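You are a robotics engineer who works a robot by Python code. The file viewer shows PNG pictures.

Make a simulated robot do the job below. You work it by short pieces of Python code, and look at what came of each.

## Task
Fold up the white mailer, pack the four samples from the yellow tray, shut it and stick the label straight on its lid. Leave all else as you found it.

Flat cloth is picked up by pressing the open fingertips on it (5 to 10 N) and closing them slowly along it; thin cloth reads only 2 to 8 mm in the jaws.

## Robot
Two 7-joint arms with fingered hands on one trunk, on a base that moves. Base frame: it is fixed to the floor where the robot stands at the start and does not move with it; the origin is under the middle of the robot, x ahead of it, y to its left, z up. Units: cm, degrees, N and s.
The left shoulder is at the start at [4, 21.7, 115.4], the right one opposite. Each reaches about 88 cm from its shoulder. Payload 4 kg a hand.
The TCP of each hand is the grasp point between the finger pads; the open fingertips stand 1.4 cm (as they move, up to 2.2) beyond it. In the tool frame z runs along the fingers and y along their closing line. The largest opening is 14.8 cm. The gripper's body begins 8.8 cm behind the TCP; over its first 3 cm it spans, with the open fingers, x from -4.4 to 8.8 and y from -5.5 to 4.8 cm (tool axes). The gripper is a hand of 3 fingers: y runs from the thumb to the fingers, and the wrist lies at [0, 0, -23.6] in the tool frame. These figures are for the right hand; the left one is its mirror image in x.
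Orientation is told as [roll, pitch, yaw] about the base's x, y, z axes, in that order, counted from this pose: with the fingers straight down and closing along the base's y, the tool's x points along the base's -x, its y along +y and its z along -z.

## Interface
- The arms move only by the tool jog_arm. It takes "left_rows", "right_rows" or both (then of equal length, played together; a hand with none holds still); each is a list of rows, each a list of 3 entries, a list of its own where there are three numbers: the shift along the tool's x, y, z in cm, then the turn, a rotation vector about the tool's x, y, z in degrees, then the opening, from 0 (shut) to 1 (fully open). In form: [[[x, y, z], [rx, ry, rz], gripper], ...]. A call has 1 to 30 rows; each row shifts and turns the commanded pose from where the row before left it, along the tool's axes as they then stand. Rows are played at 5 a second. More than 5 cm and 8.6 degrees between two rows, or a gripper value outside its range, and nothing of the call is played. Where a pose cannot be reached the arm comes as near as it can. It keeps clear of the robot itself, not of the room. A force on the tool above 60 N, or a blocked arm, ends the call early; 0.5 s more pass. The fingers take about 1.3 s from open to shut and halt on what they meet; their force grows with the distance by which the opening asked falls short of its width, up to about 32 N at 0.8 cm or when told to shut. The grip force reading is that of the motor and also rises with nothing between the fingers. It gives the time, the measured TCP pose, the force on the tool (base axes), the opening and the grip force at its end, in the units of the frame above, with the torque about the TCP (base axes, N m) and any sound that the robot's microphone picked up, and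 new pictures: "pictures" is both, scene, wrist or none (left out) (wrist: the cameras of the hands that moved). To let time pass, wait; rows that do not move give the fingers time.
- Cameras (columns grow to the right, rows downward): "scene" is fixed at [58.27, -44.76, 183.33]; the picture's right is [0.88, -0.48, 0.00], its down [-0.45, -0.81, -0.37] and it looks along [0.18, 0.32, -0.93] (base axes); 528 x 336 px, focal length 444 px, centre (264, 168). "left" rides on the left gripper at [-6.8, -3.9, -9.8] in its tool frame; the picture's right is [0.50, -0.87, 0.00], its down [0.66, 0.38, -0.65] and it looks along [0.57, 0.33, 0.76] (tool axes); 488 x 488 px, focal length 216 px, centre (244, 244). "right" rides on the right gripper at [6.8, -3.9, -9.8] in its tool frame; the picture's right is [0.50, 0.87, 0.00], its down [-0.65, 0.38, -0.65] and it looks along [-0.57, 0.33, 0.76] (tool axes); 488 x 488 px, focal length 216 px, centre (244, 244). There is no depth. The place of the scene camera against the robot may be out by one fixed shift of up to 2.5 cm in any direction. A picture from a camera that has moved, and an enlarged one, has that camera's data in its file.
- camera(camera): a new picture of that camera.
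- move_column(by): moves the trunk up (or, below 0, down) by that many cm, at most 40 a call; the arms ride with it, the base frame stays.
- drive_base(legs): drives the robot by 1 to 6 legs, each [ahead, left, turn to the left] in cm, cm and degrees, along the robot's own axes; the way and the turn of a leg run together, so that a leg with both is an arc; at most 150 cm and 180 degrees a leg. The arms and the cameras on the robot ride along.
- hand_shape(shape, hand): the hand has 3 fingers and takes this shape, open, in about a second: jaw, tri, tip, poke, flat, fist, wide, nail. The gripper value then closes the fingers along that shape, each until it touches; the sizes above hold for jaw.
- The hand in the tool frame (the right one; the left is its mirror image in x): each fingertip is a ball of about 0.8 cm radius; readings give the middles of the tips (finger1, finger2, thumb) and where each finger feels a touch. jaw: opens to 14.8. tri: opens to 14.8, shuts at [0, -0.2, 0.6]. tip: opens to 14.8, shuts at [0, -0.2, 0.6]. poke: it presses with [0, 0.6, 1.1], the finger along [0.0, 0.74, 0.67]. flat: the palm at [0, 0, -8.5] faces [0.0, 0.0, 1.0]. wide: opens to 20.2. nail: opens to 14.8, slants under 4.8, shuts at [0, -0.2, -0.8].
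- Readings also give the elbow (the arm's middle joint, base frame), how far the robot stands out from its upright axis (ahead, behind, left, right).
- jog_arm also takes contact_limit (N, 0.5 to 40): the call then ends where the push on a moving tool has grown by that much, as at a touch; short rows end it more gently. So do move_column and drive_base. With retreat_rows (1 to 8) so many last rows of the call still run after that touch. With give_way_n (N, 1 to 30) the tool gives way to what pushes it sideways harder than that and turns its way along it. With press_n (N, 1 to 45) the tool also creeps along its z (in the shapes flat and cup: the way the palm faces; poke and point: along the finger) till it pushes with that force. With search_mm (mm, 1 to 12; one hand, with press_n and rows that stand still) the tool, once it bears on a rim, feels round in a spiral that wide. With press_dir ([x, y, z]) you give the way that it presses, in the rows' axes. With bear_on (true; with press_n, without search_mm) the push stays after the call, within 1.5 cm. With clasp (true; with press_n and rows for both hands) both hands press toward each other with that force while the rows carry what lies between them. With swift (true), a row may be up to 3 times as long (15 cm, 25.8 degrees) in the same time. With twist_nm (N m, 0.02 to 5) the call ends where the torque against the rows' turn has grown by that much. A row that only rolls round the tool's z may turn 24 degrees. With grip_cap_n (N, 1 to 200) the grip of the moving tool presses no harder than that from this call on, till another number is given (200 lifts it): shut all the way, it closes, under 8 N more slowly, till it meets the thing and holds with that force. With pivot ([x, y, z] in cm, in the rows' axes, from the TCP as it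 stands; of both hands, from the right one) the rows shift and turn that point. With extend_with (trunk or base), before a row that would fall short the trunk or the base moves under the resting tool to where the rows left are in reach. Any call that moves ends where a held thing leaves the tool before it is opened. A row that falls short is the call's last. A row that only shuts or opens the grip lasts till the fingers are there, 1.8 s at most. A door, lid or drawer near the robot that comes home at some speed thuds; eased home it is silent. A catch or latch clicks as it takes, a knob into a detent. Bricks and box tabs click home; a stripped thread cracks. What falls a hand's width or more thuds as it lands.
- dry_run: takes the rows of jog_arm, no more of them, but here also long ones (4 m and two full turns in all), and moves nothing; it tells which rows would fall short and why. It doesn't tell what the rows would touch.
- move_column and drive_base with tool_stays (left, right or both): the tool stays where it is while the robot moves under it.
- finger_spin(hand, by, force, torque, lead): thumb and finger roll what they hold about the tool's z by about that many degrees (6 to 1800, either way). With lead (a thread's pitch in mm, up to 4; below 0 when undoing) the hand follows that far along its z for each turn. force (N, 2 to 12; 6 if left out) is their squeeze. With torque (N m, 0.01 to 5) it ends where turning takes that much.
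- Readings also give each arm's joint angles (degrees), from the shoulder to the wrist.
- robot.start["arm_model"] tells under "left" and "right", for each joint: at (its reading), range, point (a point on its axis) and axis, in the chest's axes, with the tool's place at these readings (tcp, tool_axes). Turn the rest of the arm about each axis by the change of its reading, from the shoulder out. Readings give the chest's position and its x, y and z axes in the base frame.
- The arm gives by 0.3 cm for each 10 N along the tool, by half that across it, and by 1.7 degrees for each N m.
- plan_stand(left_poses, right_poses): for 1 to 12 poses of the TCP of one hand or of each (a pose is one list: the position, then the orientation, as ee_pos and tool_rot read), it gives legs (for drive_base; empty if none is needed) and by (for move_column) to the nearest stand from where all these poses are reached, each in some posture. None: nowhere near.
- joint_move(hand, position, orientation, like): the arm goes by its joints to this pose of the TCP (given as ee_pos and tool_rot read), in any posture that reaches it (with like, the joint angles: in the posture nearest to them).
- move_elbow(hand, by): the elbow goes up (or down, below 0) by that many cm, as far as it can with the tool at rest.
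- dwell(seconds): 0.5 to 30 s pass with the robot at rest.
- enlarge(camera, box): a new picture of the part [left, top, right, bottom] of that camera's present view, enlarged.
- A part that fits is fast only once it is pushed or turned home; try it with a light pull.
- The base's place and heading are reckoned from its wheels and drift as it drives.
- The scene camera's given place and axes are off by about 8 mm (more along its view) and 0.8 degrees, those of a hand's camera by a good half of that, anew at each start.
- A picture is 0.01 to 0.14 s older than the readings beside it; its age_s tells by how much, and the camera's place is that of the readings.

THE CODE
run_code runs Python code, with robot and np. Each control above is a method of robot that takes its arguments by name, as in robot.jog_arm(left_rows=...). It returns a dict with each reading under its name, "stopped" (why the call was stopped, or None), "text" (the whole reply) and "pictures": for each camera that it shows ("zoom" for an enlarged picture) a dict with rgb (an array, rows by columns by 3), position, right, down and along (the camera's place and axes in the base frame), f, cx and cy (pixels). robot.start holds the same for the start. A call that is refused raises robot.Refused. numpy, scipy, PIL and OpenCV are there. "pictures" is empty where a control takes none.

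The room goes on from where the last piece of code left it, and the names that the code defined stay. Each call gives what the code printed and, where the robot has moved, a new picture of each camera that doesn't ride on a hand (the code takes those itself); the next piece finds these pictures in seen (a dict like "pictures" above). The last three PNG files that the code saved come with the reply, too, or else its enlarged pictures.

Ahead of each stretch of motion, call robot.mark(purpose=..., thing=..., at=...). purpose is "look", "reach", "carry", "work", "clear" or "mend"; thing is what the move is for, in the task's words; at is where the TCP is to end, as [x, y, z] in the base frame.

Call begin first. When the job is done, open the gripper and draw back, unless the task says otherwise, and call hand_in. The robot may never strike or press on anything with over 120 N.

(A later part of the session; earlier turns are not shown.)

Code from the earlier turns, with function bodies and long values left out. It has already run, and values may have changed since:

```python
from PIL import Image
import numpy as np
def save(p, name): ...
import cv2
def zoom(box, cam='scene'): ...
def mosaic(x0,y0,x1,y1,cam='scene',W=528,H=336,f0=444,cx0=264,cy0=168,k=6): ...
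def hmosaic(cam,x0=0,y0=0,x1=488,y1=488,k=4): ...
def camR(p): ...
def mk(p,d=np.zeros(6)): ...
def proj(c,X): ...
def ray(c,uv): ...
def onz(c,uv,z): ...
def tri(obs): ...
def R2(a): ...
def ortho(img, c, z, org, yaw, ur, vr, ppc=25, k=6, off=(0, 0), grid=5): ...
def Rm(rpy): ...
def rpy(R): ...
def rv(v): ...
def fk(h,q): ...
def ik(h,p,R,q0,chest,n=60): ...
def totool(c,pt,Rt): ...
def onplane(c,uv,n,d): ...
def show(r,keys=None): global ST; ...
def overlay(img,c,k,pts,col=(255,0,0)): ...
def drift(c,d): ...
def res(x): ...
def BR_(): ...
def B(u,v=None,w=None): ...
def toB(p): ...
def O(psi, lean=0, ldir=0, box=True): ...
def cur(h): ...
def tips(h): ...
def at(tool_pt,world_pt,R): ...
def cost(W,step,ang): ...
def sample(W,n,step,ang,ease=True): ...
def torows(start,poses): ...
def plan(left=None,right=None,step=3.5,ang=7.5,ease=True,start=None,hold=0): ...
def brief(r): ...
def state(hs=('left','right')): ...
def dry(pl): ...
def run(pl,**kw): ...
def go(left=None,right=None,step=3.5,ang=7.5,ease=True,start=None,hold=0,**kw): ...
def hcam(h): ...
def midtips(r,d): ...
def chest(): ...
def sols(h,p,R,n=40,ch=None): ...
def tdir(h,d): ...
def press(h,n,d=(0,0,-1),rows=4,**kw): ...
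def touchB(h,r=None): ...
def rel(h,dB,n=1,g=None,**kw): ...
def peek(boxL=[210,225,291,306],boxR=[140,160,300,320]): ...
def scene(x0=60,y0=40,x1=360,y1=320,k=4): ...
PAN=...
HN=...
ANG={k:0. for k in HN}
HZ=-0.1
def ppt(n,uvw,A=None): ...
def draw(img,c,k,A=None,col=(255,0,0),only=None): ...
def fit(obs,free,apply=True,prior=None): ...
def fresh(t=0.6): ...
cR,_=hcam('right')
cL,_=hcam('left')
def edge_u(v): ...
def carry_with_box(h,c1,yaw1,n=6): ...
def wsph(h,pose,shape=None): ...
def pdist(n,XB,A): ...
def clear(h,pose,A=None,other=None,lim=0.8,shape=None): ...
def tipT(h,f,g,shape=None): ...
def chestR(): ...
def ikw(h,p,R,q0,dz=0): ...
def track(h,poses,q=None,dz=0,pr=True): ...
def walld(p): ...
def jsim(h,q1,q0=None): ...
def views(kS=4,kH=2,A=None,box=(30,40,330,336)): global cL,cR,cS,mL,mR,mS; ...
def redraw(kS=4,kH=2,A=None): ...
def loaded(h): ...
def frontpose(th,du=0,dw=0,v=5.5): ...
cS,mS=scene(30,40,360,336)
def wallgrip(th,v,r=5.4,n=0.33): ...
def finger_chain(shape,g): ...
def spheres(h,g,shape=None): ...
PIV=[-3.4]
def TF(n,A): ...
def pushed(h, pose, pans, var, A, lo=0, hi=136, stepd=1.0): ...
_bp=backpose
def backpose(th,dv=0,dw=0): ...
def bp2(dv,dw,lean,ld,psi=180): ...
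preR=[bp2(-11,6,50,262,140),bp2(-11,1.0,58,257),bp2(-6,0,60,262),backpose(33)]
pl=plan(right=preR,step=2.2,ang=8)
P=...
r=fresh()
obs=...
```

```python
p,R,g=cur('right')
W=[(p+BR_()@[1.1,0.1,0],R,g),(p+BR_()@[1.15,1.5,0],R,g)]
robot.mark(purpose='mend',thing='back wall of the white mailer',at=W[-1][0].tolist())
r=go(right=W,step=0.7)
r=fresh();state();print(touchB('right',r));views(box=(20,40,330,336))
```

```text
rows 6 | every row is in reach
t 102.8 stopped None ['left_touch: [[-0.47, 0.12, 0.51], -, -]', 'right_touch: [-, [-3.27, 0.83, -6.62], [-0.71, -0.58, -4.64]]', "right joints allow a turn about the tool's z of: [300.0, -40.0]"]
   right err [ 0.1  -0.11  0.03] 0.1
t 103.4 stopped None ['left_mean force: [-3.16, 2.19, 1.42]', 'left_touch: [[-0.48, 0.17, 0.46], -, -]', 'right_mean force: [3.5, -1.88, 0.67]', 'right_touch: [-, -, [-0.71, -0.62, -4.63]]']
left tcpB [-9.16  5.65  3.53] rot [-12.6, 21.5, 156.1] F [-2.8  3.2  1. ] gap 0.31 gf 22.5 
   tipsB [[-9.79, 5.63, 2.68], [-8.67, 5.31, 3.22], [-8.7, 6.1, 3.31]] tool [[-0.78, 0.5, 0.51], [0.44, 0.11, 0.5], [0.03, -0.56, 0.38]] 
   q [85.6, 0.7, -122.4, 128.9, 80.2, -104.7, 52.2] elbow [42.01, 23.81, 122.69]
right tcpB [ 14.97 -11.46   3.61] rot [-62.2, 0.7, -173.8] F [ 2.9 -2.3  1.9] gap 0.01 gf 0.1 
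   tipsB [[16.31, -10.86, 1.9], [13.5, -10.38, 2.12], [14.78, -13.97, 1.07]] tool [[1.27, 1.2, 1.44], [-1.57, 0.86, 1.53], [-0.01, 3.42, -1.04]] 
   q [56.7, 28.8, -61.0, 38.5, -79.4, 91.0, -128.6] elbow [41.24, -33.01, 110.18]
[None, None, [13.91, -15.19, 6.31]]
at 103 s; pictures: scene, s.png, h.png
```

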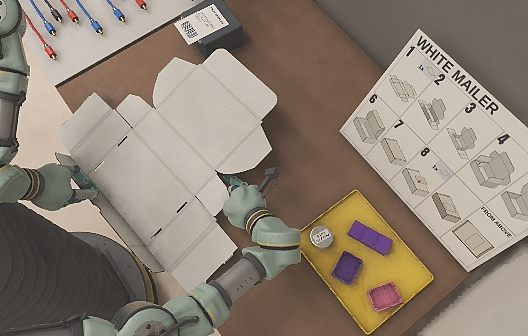

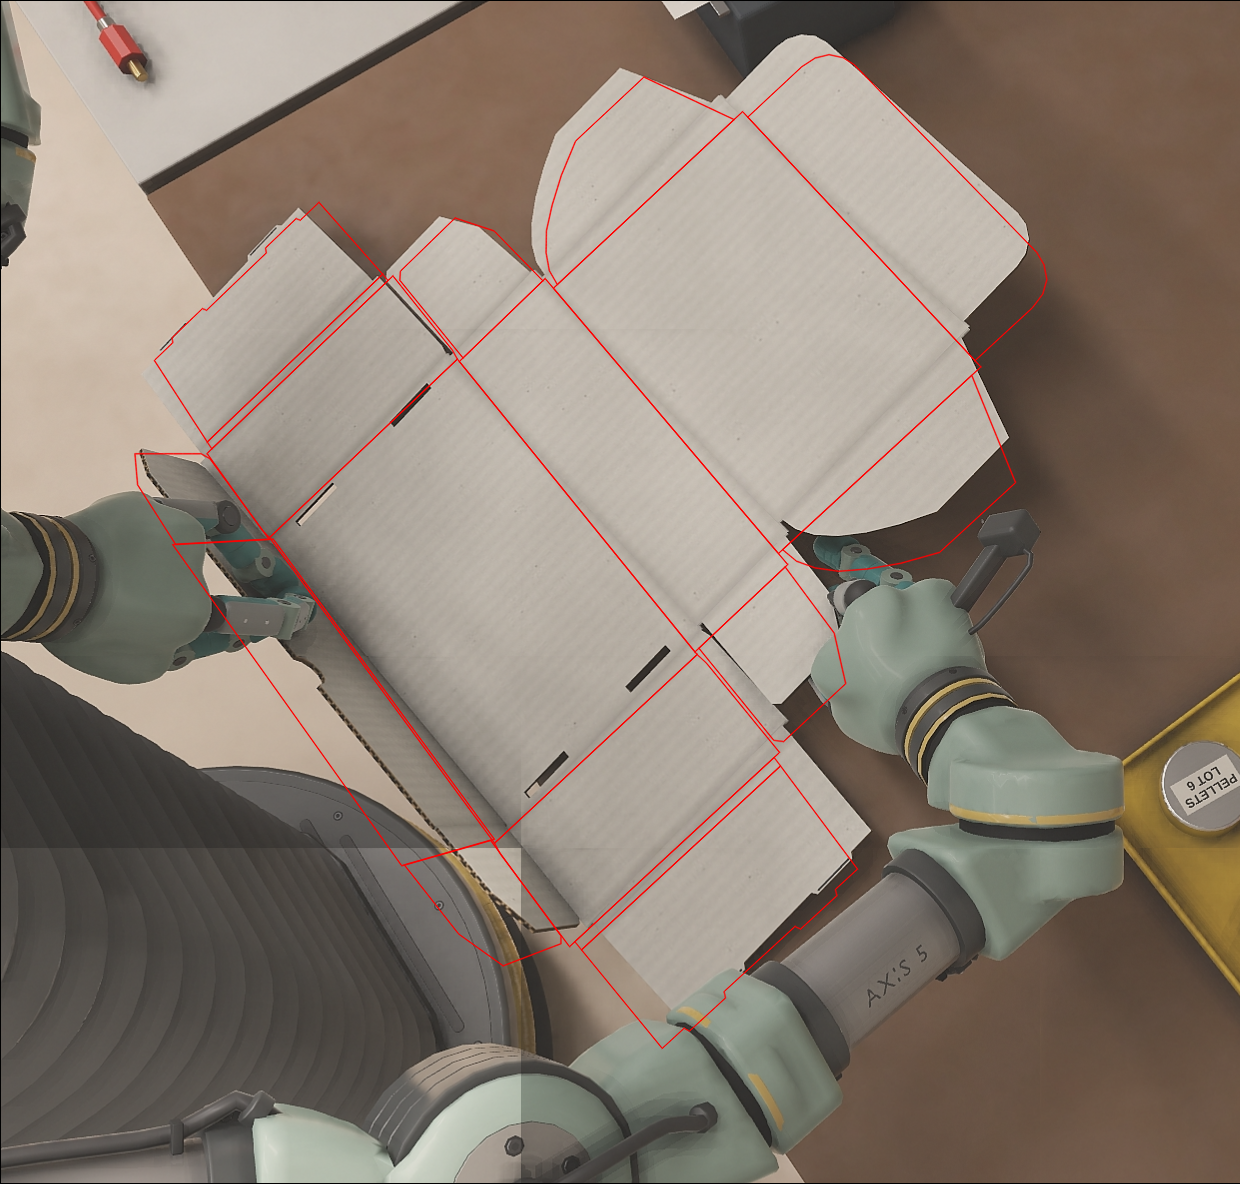

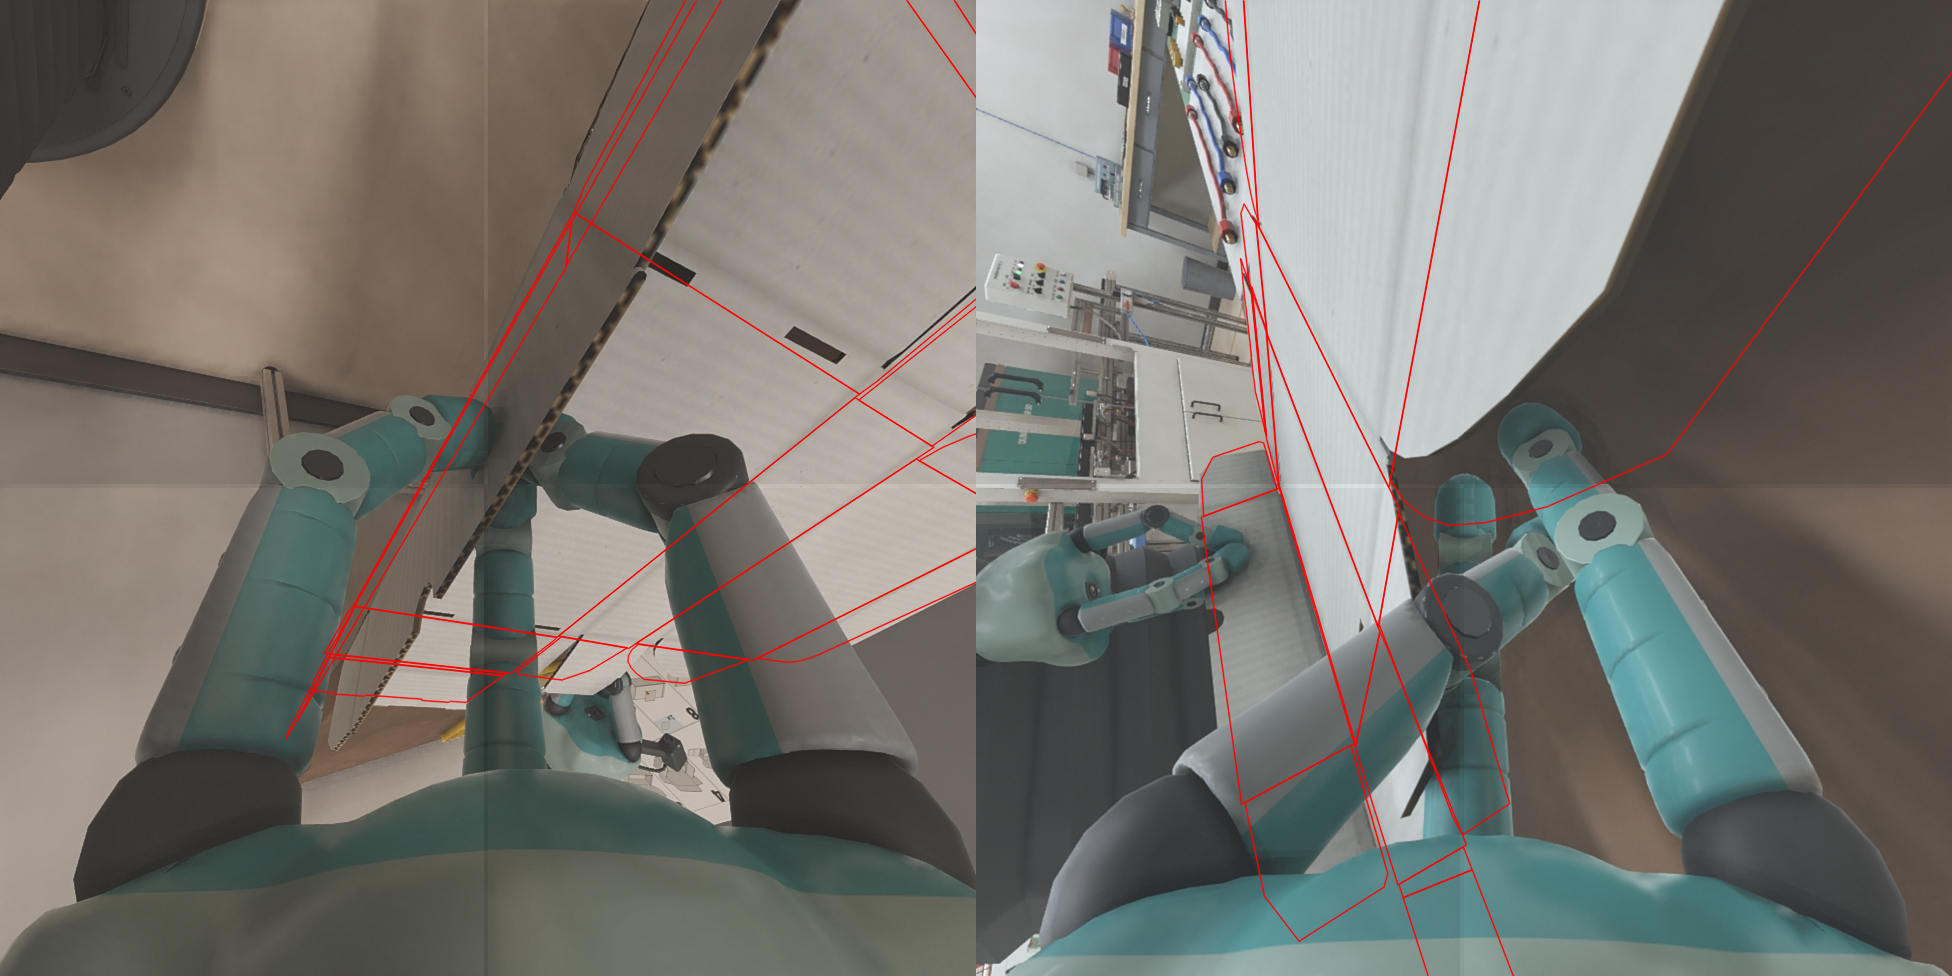

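```python
obs=[('inL',(7.03,26.33),cS,(298,208),4),('base',(7.78,11.53),cS,(452,352),4),('base',(7.8,-11.55),cS,(703,625),4),('wingL',(26.72,16.8),cS,(620,68),4),('wingR',(26.73,-16.8),cS,(1008,437),4),('lid',(29.57,-10.67),cS,(969,329),4),('lid',(29.57,10.67),cS,(724,95),4),('inR',(7.03,-26.33),cS,(871,830),4),('beL',(12.88,18.62),cS,(439,217),4),
('wingR',(21.24,-16.8),cR,(1604-976,292),2),('back',(14.64,-11.5),cR,(1390-976,460),2)]
PIV[0]=-3.7
fit(obs,['x','y','yaw','tilt','back','lid','outR','outL'])
fit([('feL',(-12.88,18.62),cS,(141,449),4),('front',(-14.64,-1.08),cS,(318,688),4),('feR',(-12.88,-18.62),cS,(535,932),4)],['front'])
state();print([ (v,round(edge_u(v),1)) for v in(-26,-11,0,11,26)])
gH=0.62;rH=0.65+7.6*gH
RH=O(150,28,180);pH=at(midtips(rH,330),B(-0.5,-1.5,0.85),RH);HL=(pH,RH,gH)
p,R,g=cur('left')
WL=[(p+BR_()@[0.3,0,0.3],O(150,26,180),0.3),(p+BR_()@[2.0,-2,0.8],RH,0.55),(pH+BR_()@[-0.3,0,2.2],RH,gH),(pH+[0,0,1.2],RH,gH)]
for P in WL: print(toB(P[0]).round(1),clear('left',P,dict(front=73),lim=1.0))
print('hold',clear('left',HL,dict(front=73,tilt=0,back=40)),'|',clear('left',HL,dict(front=73,tilt=0,back=133,lid=0)))
dry(plan(left=WL+[HL]))
```

```text
{'x': np.float64(49.34), 'y': np.float64(0.02), 'yaw': np.float64(14.07), 'tilt': np.float64(14.34), 'back': np.float64(9.36), 'lid': np.float64(-8.83), 'outR': np.float64(3.04), 'outL': np.float64(-1.18)} res cm [0.22 0.11 0.2  0.33 0.43 0.22 0.36 0.17 0.45 0.49 0.15]
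{'front': np.float64(83.25)} res cm [0.52 0.07 0.15]
left tcpB [-9.21  5.63  3.53] rot [-12.6, 21.5, 156.1] F [-2.7  3.3  1. ] gap 0.31 gf 22.5 
   tipsB [[-9.84, 5.64, 2.68], [-8.74, 5.26, 3.22], [-8.73, 6.05, 3.31]] tool [[-0.78, 0.5, 0.51], [0.44, 0.11, 0.5], [0.03, -0.56, 0.38]] 
   q [85.6, 0.7, -122.4, 128.9, 80.2, -104.7, 52.2] elbow [42.01, 23.81, 122.69]
right tcpB [ 13.95 -12.77   3.61] rot [-62.2, 0.7, -173.8] F [ 2.8 -2.5  1.9] gap 0.01 gf 0.1 
   tipsB [[15.33, -12.23, 1.9], [12.54, -11.61, 2.12], [13.63, -15.26, 1.07]] tool [[1.27, 1.2, 1.44], [-1.57, 0.86, 1.53], [-0.01, 3.42, -1.04]] 
   q [56.7, 28.8, -61.0, 38.5, -79.4, 91.0, -128.6] elbow [41.24, -33.01, 110.18]
[(-26, np.float64(-6.3)), (-11, np.float64(-4.7)), (0, np.float64(-3.5)), (11, np.float64(-2.3)), (26, np.float64(-0.7))]
[-8.9  5.6  3.8] f12~front 0.6o
[-7.2  3.6  4.3] f12~front 0.8o
[-3.4 -1.5  2.3] f12~base -0.5i, f10~front -1.2i
[-3.1 -1.5  1.3] f12~base -0.5o, f10~front -1.0o
hold f22~base -0.0i, body~front -0.2o, f22~table 0.2 | f22~base -0.0i, body~front -0.2o, wrist-15~lid 0.4i, wrist-23.6~tuck -3.2i, f22~table 0.2
rows 7 | every row is in reach
at 103 s; pictures: scene
```

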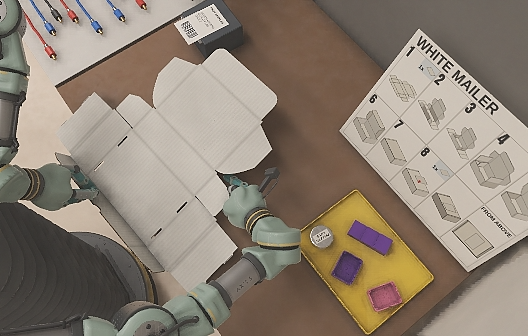

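```python
p,R,g=cur('left')
W=[(p+BR_()@[0.0,0,0.6],R,0.25),(p+BR_()@[1.0,-1.5,1.2],O(150,27,180),0.5)]
robot.mark(purpose='reach',thing='hold the base of the white mailer down',at=pH.tolist())
r=go(left=W,step=0.8,ang=3,grip_cap_n=200)
r=fresh();state();print(touchB('right',r));ANG['front']=73;views(box=(20,40,330,336))
```

```text
rows 6 | every row is in reach
t 105.2 stopped None ['right_touch: [-, [-3.12, 0.88, -6.41], -]', "left joints allow a turn about the tool's z of: [230.0, -110.0]"]
   left err [ 0.21 -0.26 -0.09] 0.3
t 105.8 stopped None ['left_mean force: [-0.16, -0.14, 0.03]', 'right_mean force: [0.45, -0.28, -0.41]', 'right_touch: [-, [-2.76, 0.77, -6.33], [-0.83, 0.2, -3.78]]']
left tcpB [-8.01  3.86  4.64] rot [-14.7, 23.1, 161.0] F [ 1.1 -0.1  0.3] gap 7.41 gf 0.1 
   tipsB [[-11.77, 3.89, 2.09], [-5.73, 0.0, 5.17], [-5.69, 7.75, 5.19]] tool [[-3.92, 2.24, 0.55], [3.9, 2.2, 0.55], [0.05, -4.52, 0.6]] 
   q [87.3, -3.5, -121.2, 124.7, 85.9, -107.3, 57.8] elbow [42.01, 21.39, 124.26]
right tcpB [ 14.   -12.78   3.59] rot [-62.3, 0.7, -173.9] F [ 0.6 -0.6 -0.2] gap 0.01 gf 0.2 
   tipsB [[15.38, -12.25, 1.88], [12.7, -11.62, 2.18], [13.67, -15.27, 1.05]] tool [[1.27, 1.2, 1.44], [-1.46, 0.79, 1.51], [-0.01, 3.42, -1.04]] 
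   q [56.3, 28.6, -60.8, 38.3, -79.3, 90.5, -128.8] elbow [41.33, -33.16, 110.19]
[None, [10.41, -18.3, 5.82], [12.68, -16.07, 5.16]]
at 106 s; pictures: scene, s.png, h.png
```

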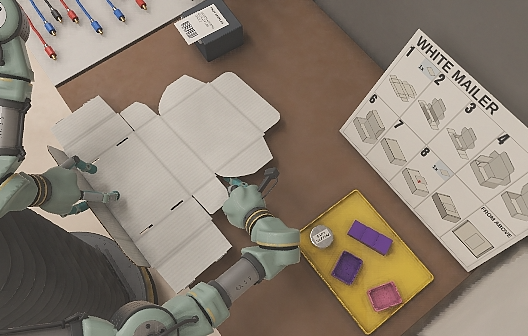

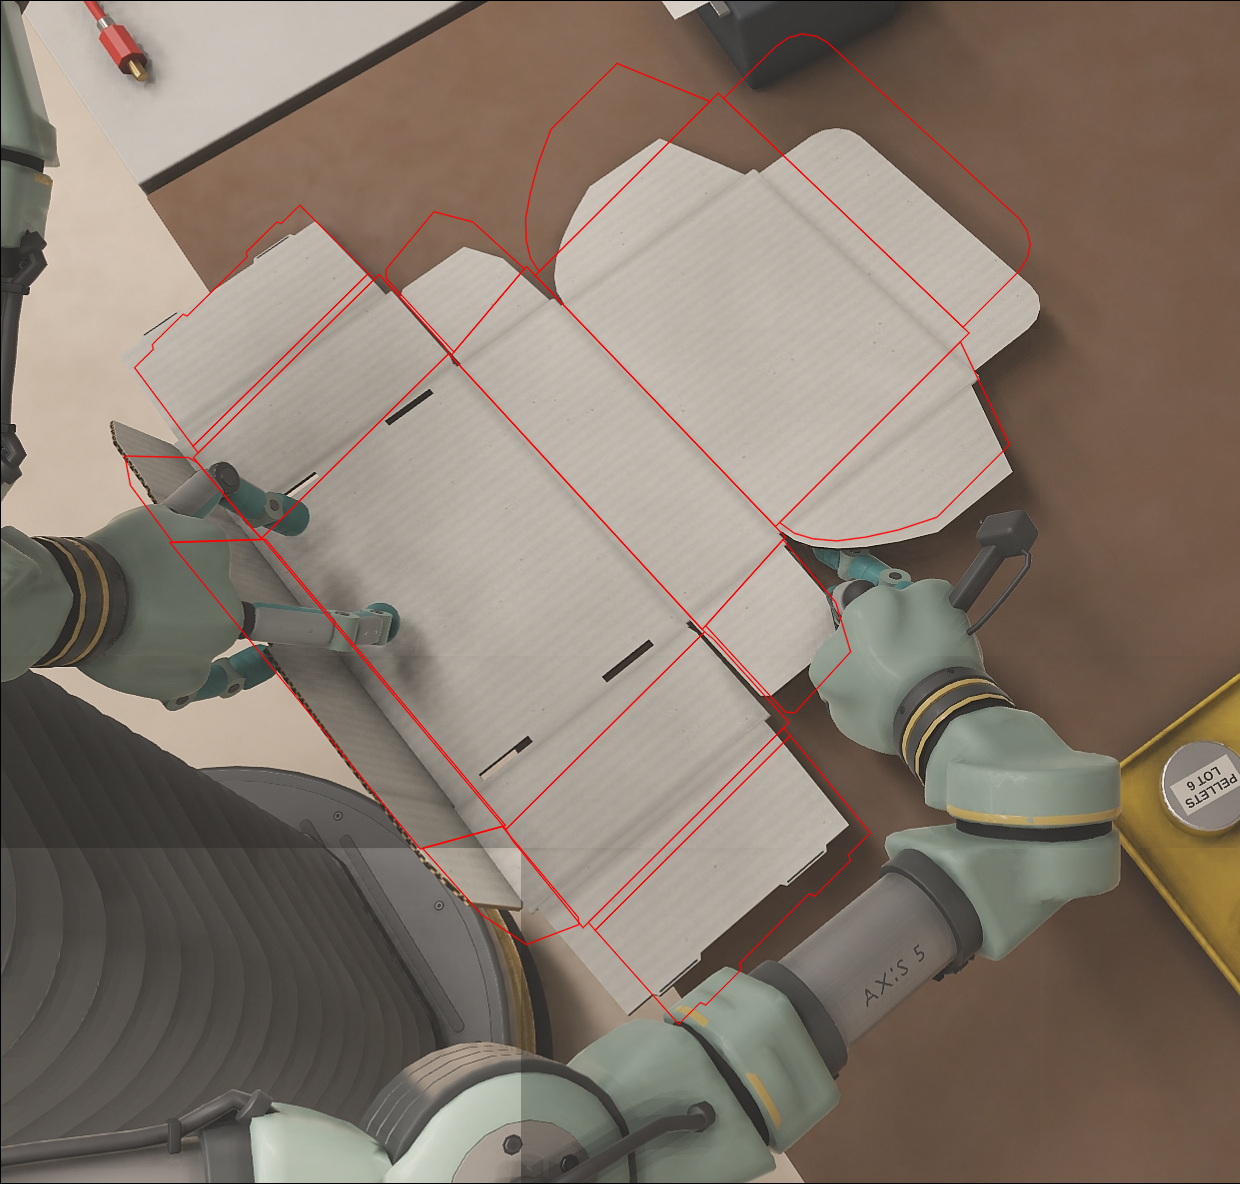

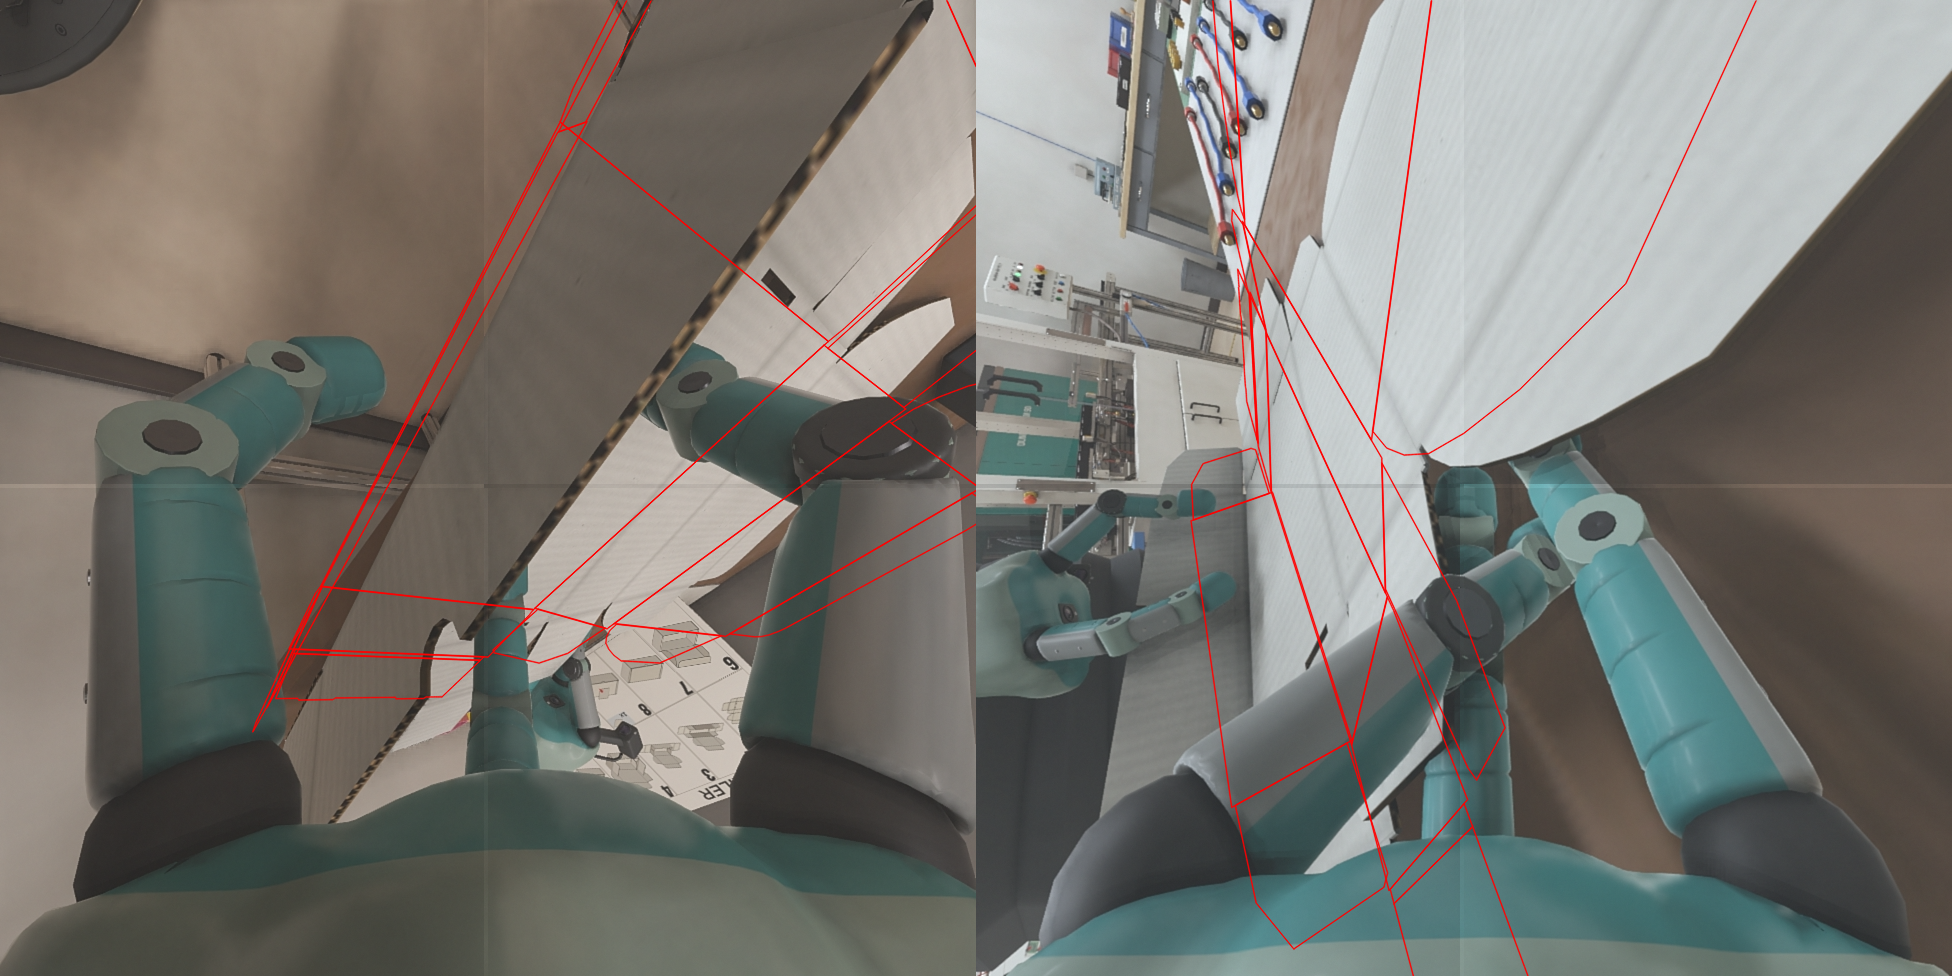

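```python
ANG['roll']=0.;ANG['dz']=0.
def TF(n,A):
    if n=='base':
        R=rv([A.get('roll',0),0,0])@rv([0,-A.get('tilt',0),0]);return R,np.array([0,0,A.get('dz',0)])
    par,p,a=HN[n];R,t=TF(par,A);p=np.array([*p,HZ]);Ri=rv(np.array([*a,0.])*A[n]);return R@Ri,t+R@(p-Ri@p)
ANG.update(back=0,lid=0,outR=0,outL=0,tilt=5,roll=-5,dz=2)
obs=[('inL',(7.03,26.33),cS,(315,222),4),('base',(7.78,11.53),cS,(459,364),4),('base',(7.8,-11.55),cS,(690,622),4),('wingL',(26.72,16.8),cS,(659,139),4),('wingR',(26.73,-16.8),cS,(1012,472),4),('lid',(29.57,-10.67),cS,(979,378),4),('lid',(29.57,10.67),cS,(753,170),4),('inR',(7.03,-26.33),cS,(849,825),4),('inR',(-7.03,-26.33),cS,(629,1015),4),('beL',(12.88,18.62),cS,(464,247),4),('inL',(-7.03,26.33),cS,(121,357),4),
('wingR',(21.24,-16.8),cR,(1710-976,357),2),('back',(14.64,-11.5),cR,(1425-976,462),2),('wingL',(26.72,16.8),cL,(950,298),2),('front',(-14.64,-1.08),cL,(440,622),2),('feL',(-12.88,18.62),cS,(112,421),4)]
fit(obs,['x','y','yaw','tilt','roll','dz','back','lid','outL','front'])
redraw();state();print([ (v,round(edge_u(v),1)) for v in(-26,-11,0,11,26)])
print(ppt('base',PAN['base']).round(1));print(clear('right',cur('right')),'|',clear('left',cur('left')))
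```

```text
{'x': np.float64(48.43), 'y': np.float64(1.16), 'yaw': np.float64(12.91), 'tilt': np.float64(-1.11), 'roll': np.float64(-6.01), 'dz': np.float64(0.85), 'back': np.float64(9.12), 'lid': np.float64(-11.35), 'outL': np.float64(2.33), 'front': np.float64(74.11)} res cm [0.17 0.23 0.17 0.54 0.59 0.65 0.54 0.23 0.5  0.59 0.14 0.55 0.89 1.43
 0.39 0.45]
left tcpB [-7.46  2.39  4.64] rot [-14.7, 23.1, 161.0] F [ 1.1 -0.1  0.3] gap 7.41 gf 0.1 
   tipsB [[-11.22, 2.35, 2.09], [-5.1, -1.42, 5.17], [-5.22, 6.32, 5.19]] tool [[-3.92, 2.24, 0.55], [3.9, 2.2, 0.55], [0.05, -4.52, 0.6]] 
   q [87.3, -3.5, -121.2, 124.7, 85.9, -107.3, 57.8] elbow [42.01, 21.39, 124.26]
right tcpB [ 14.88 -13.8    3.59] rot [-62.3, 0.7, -173.9] F [ 0.6 -0.5 -0.2] gap 0.01 gf 0.2 
   tipsB [[16.25, -13.24, 1.88], [13.56, -12.67, 2.18], [14.6, -16.29, 1.05]] tool [[1.27, 1.2, 1.44], [-1.46, 0.79, 1.51], [-0.01, 3.42, -1.04]] 
   q [56.3, 28.6, -60.8, 38.3, -79.3, 90.5, -128.8] elbow [41.33, -33.16, 110.19]
[(-26, np.float64(-5.0)), (-11, np.float64(-3.7)), (0, np.float64(-2.8)), (11, np.float64(-1.8)), (26, np.float64(-0.5))]
[[ -7.6 -11.6   2.2]
 [ -7.6  11.7  -0.2]
 [  7.6  11.6  -0.5]
 [  7.6 -11.7   1.9]]
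f2t~back 0.5o, f2~beR -1.0i, f1t~wingR -0.2o, tht~table 0.5 |
at 106 s; pictures: s.png, h.png
```

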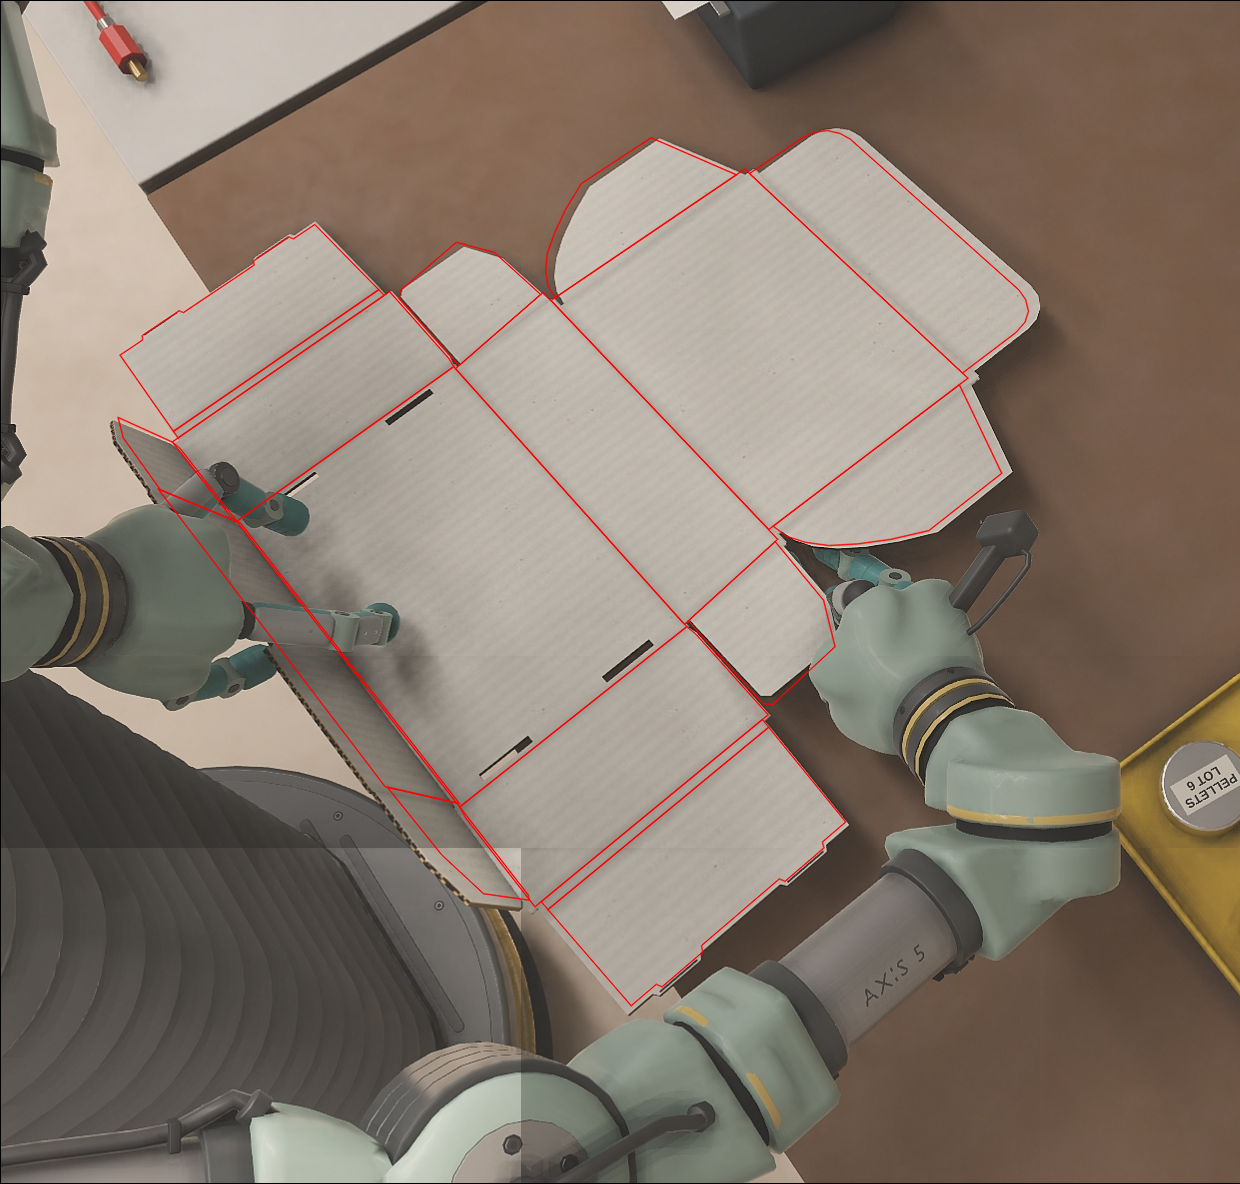

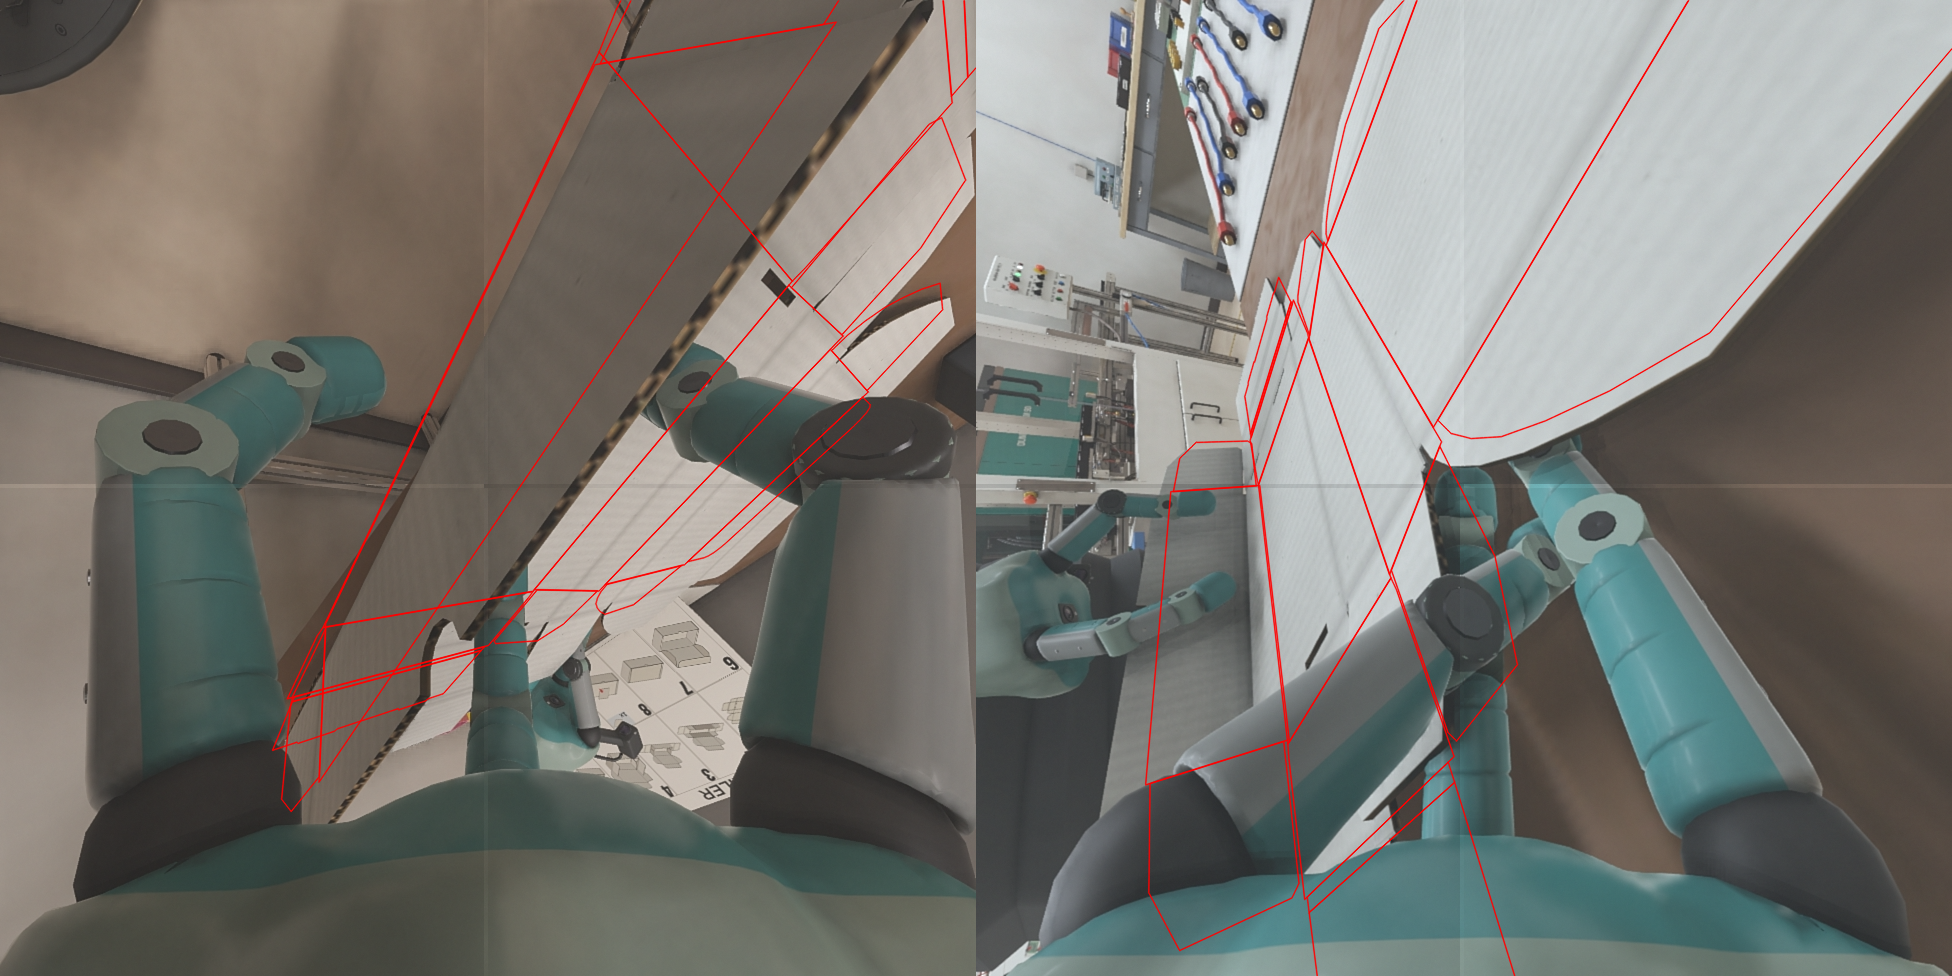

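```python
ANG.update(back=0,lid=0,outR=0,outL=0,tilt=0,roll=-8,dz=3,front=73)
obs=[o for o in obs if o[0]!='front']+[('base',(-5.6,-11.13),cS,(480,775),4),('base',(5.6,11.13),cS,(432,392),4),('base',(5.6,-11.13),cS,(652,643),4),('base',(7.78,11.53),cR,(1286-976,306),2),('base',(7.78,11.53),cL,(815,308),2),('front',(-14.64,11.5),cL,(925,6),2)]
fit(obs,['x','y','yaw','tilt','roll','dz','back','lid','outL','outR','front'],prior={'back':(0,1),'lid':(0,1)})
redraw();state();print([ (v,round(edge_u(v),1)) for v in(-26,-11,0,11,26)])
print(ppt('base',PAN['base']).round(1));print(clear('right',cur('right')),'|',clear('left',cur('left')))
```

```text
{'x': np.float64(48.5), 'y': np.float64(1.14), 'yaw': np.float64(12.81), 'tilt': np.float64(-0.24), 'roll': np.float64(-6.01), 'dz': np.float64(2.16), 'back': np.float64(-2.2), 'lid': np.float64(-0.97), 'outL': np.float64(-2.05), 'outR': np.float64(-6.34), 'front': np.float64(70.6)} res cm [0.06 0.67 0.51 0.33 0.39 0.44 0.32 0.08 0.45 0.7  0.15 0.62 0.88 1.88
 0.67 0.34 0.75 0.49 2.19 0.33 0.37]
left tcpB [-7.52  2.4   4.64] rot [-14.7, 23.1, 161.0] F [ 1.1 -0.   0.3] gap 7.41 gf 0.1 
   tipsB [[-11.29, 2.35, 2.09], [-5.16, -1.4, 5.17], [-5.29, 6.34, 5.19]] tool [[-3.92, 2.24, 0.55], [3.9, 2.2, 0.55], [0.05, -4.52, 0.6]] 
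   q [87.3, -3.5, -121.2, 124.7, 85.9, -107.3, 57.8] elbow [42.01, 21.39, 124.26]
right tcpB [ 14.84 -13.75   3.59] rot [-62.3, 0.7, -173.9] F [ 0.6 -0.5 -0.2] gap 0.01 gf 0.2 
   tipsB [[16.21, -13.18, 1.88], [13.52, -12.61, 2.18], [14.57, -16.24, 1.05]] tool [[1.27, 1.2, 1.44], [-1.46, 0.79, 1.51], [-0.01, 3.42, -1.04]] 
   q [56.3, 28.6, -60.8, 38.3, -79.3, 90.5, -128.8] elbow [41.33, -33.16, 110.19]
[(-26, np.float64(-5.0)), (-11, np.float64(-3.8)), (0, np.float64(-2.8)), (11, np.float64(-1.9)), (26, np.float64(-0.6))]
[[ -7.6 -11.6   3.4]
 [ -7.6  11.6   1. ]
 [  7.6  11.6   0.9]
 [  7.6 -11.6   3.4]]
f2t~back 0.5o, f2~beR -1.0o, f1~wingR -0.1o, tht~table 0.5 |
at 106 s; pictures: s.png, h.png
```

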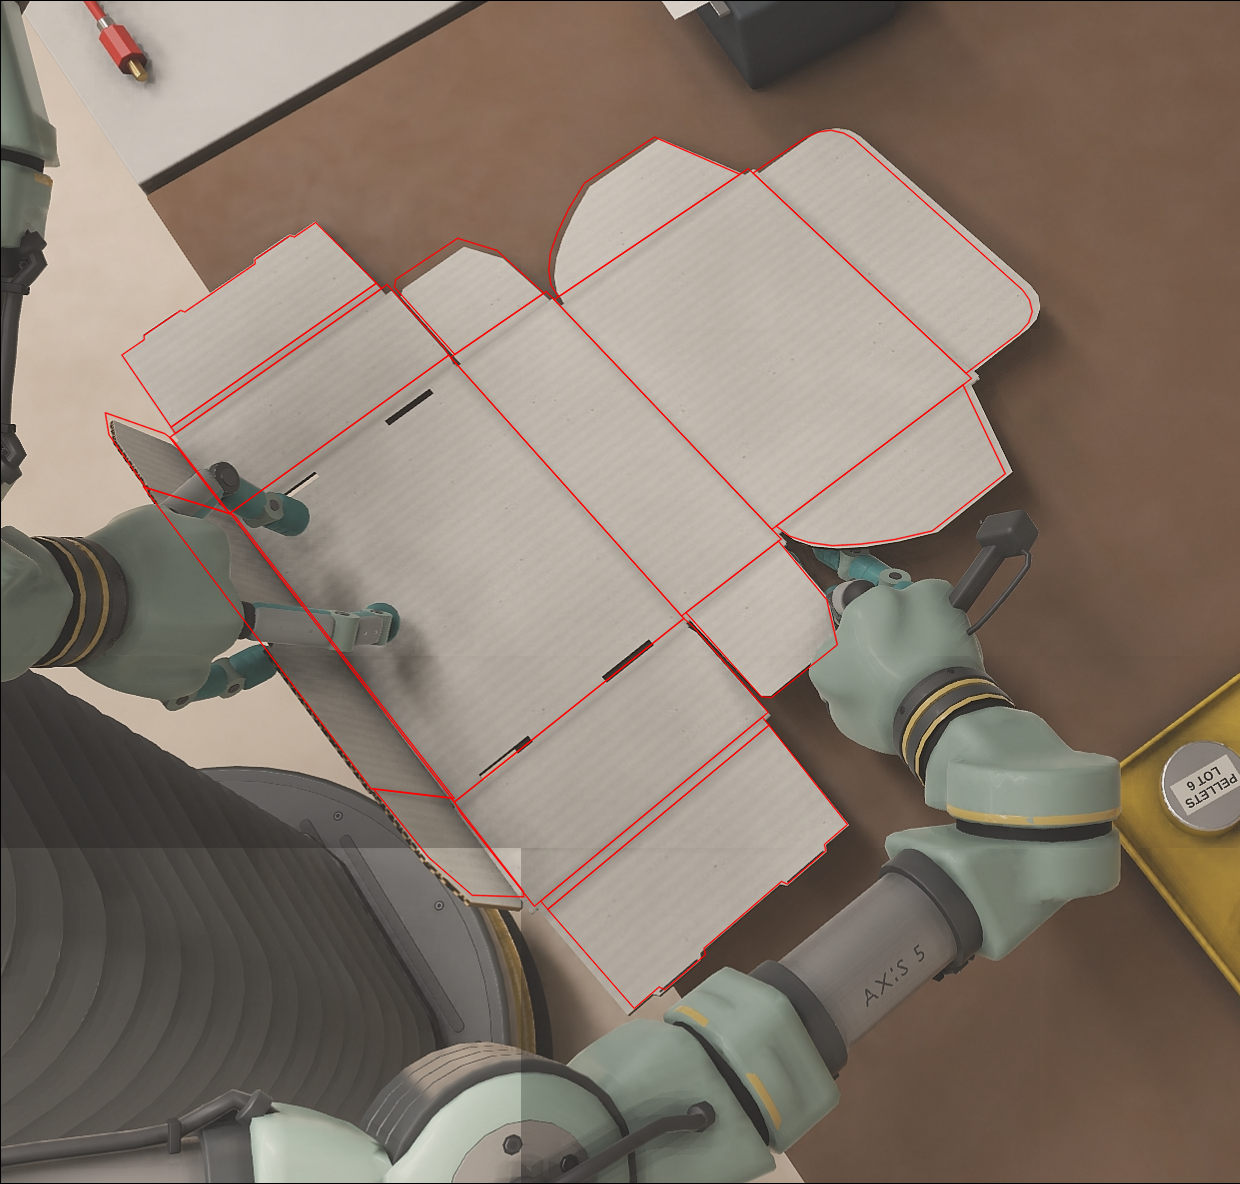

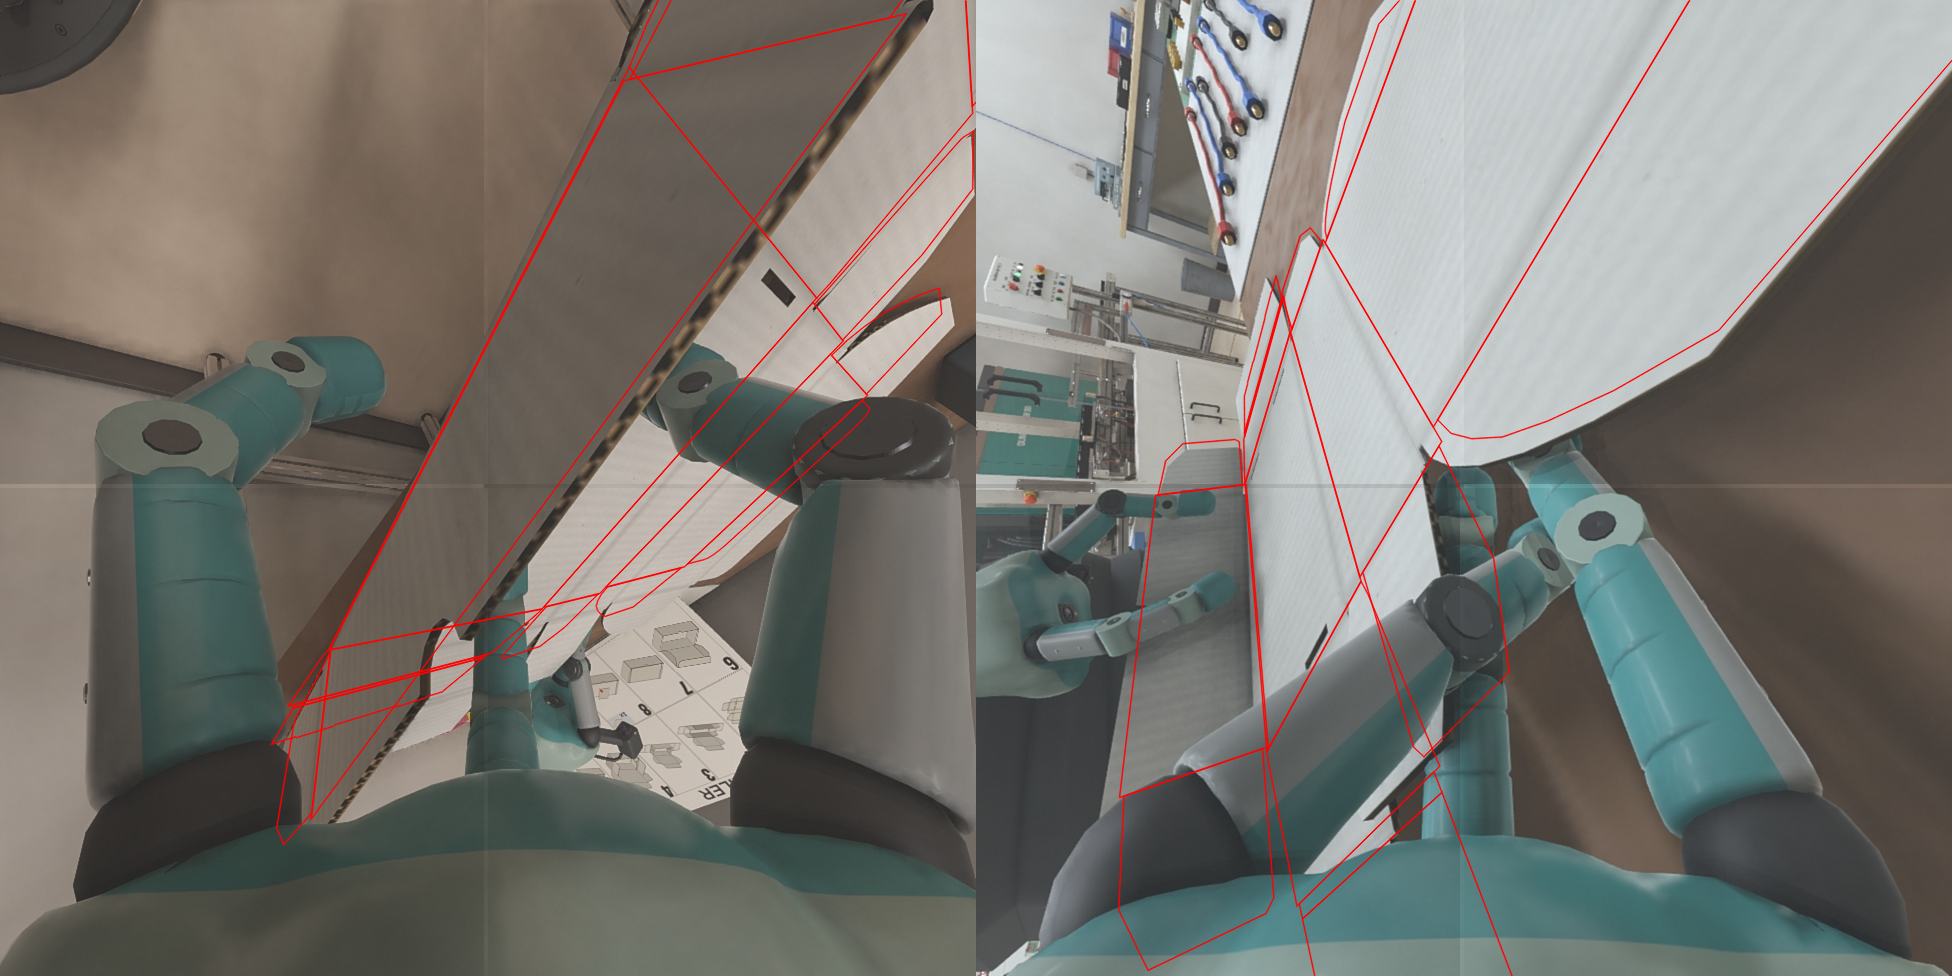

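```python
cS,mS=scene(20,40,330,336,k=6);cR,_=hcam('right');mR=hmosaic('right',k=4)
Image.fromarray(np.hstack([cv2.resize(mS[720:1020,1030:1330],(900,900),interpolation=cv2.INTER_CUBIC),cv2.resize(mR[750:1200,750:1200],(900,900),interpolation=cv2.INTER_CUBIC)])).save('z.png')
```

```text
at 106 s; pictures: z.png
```

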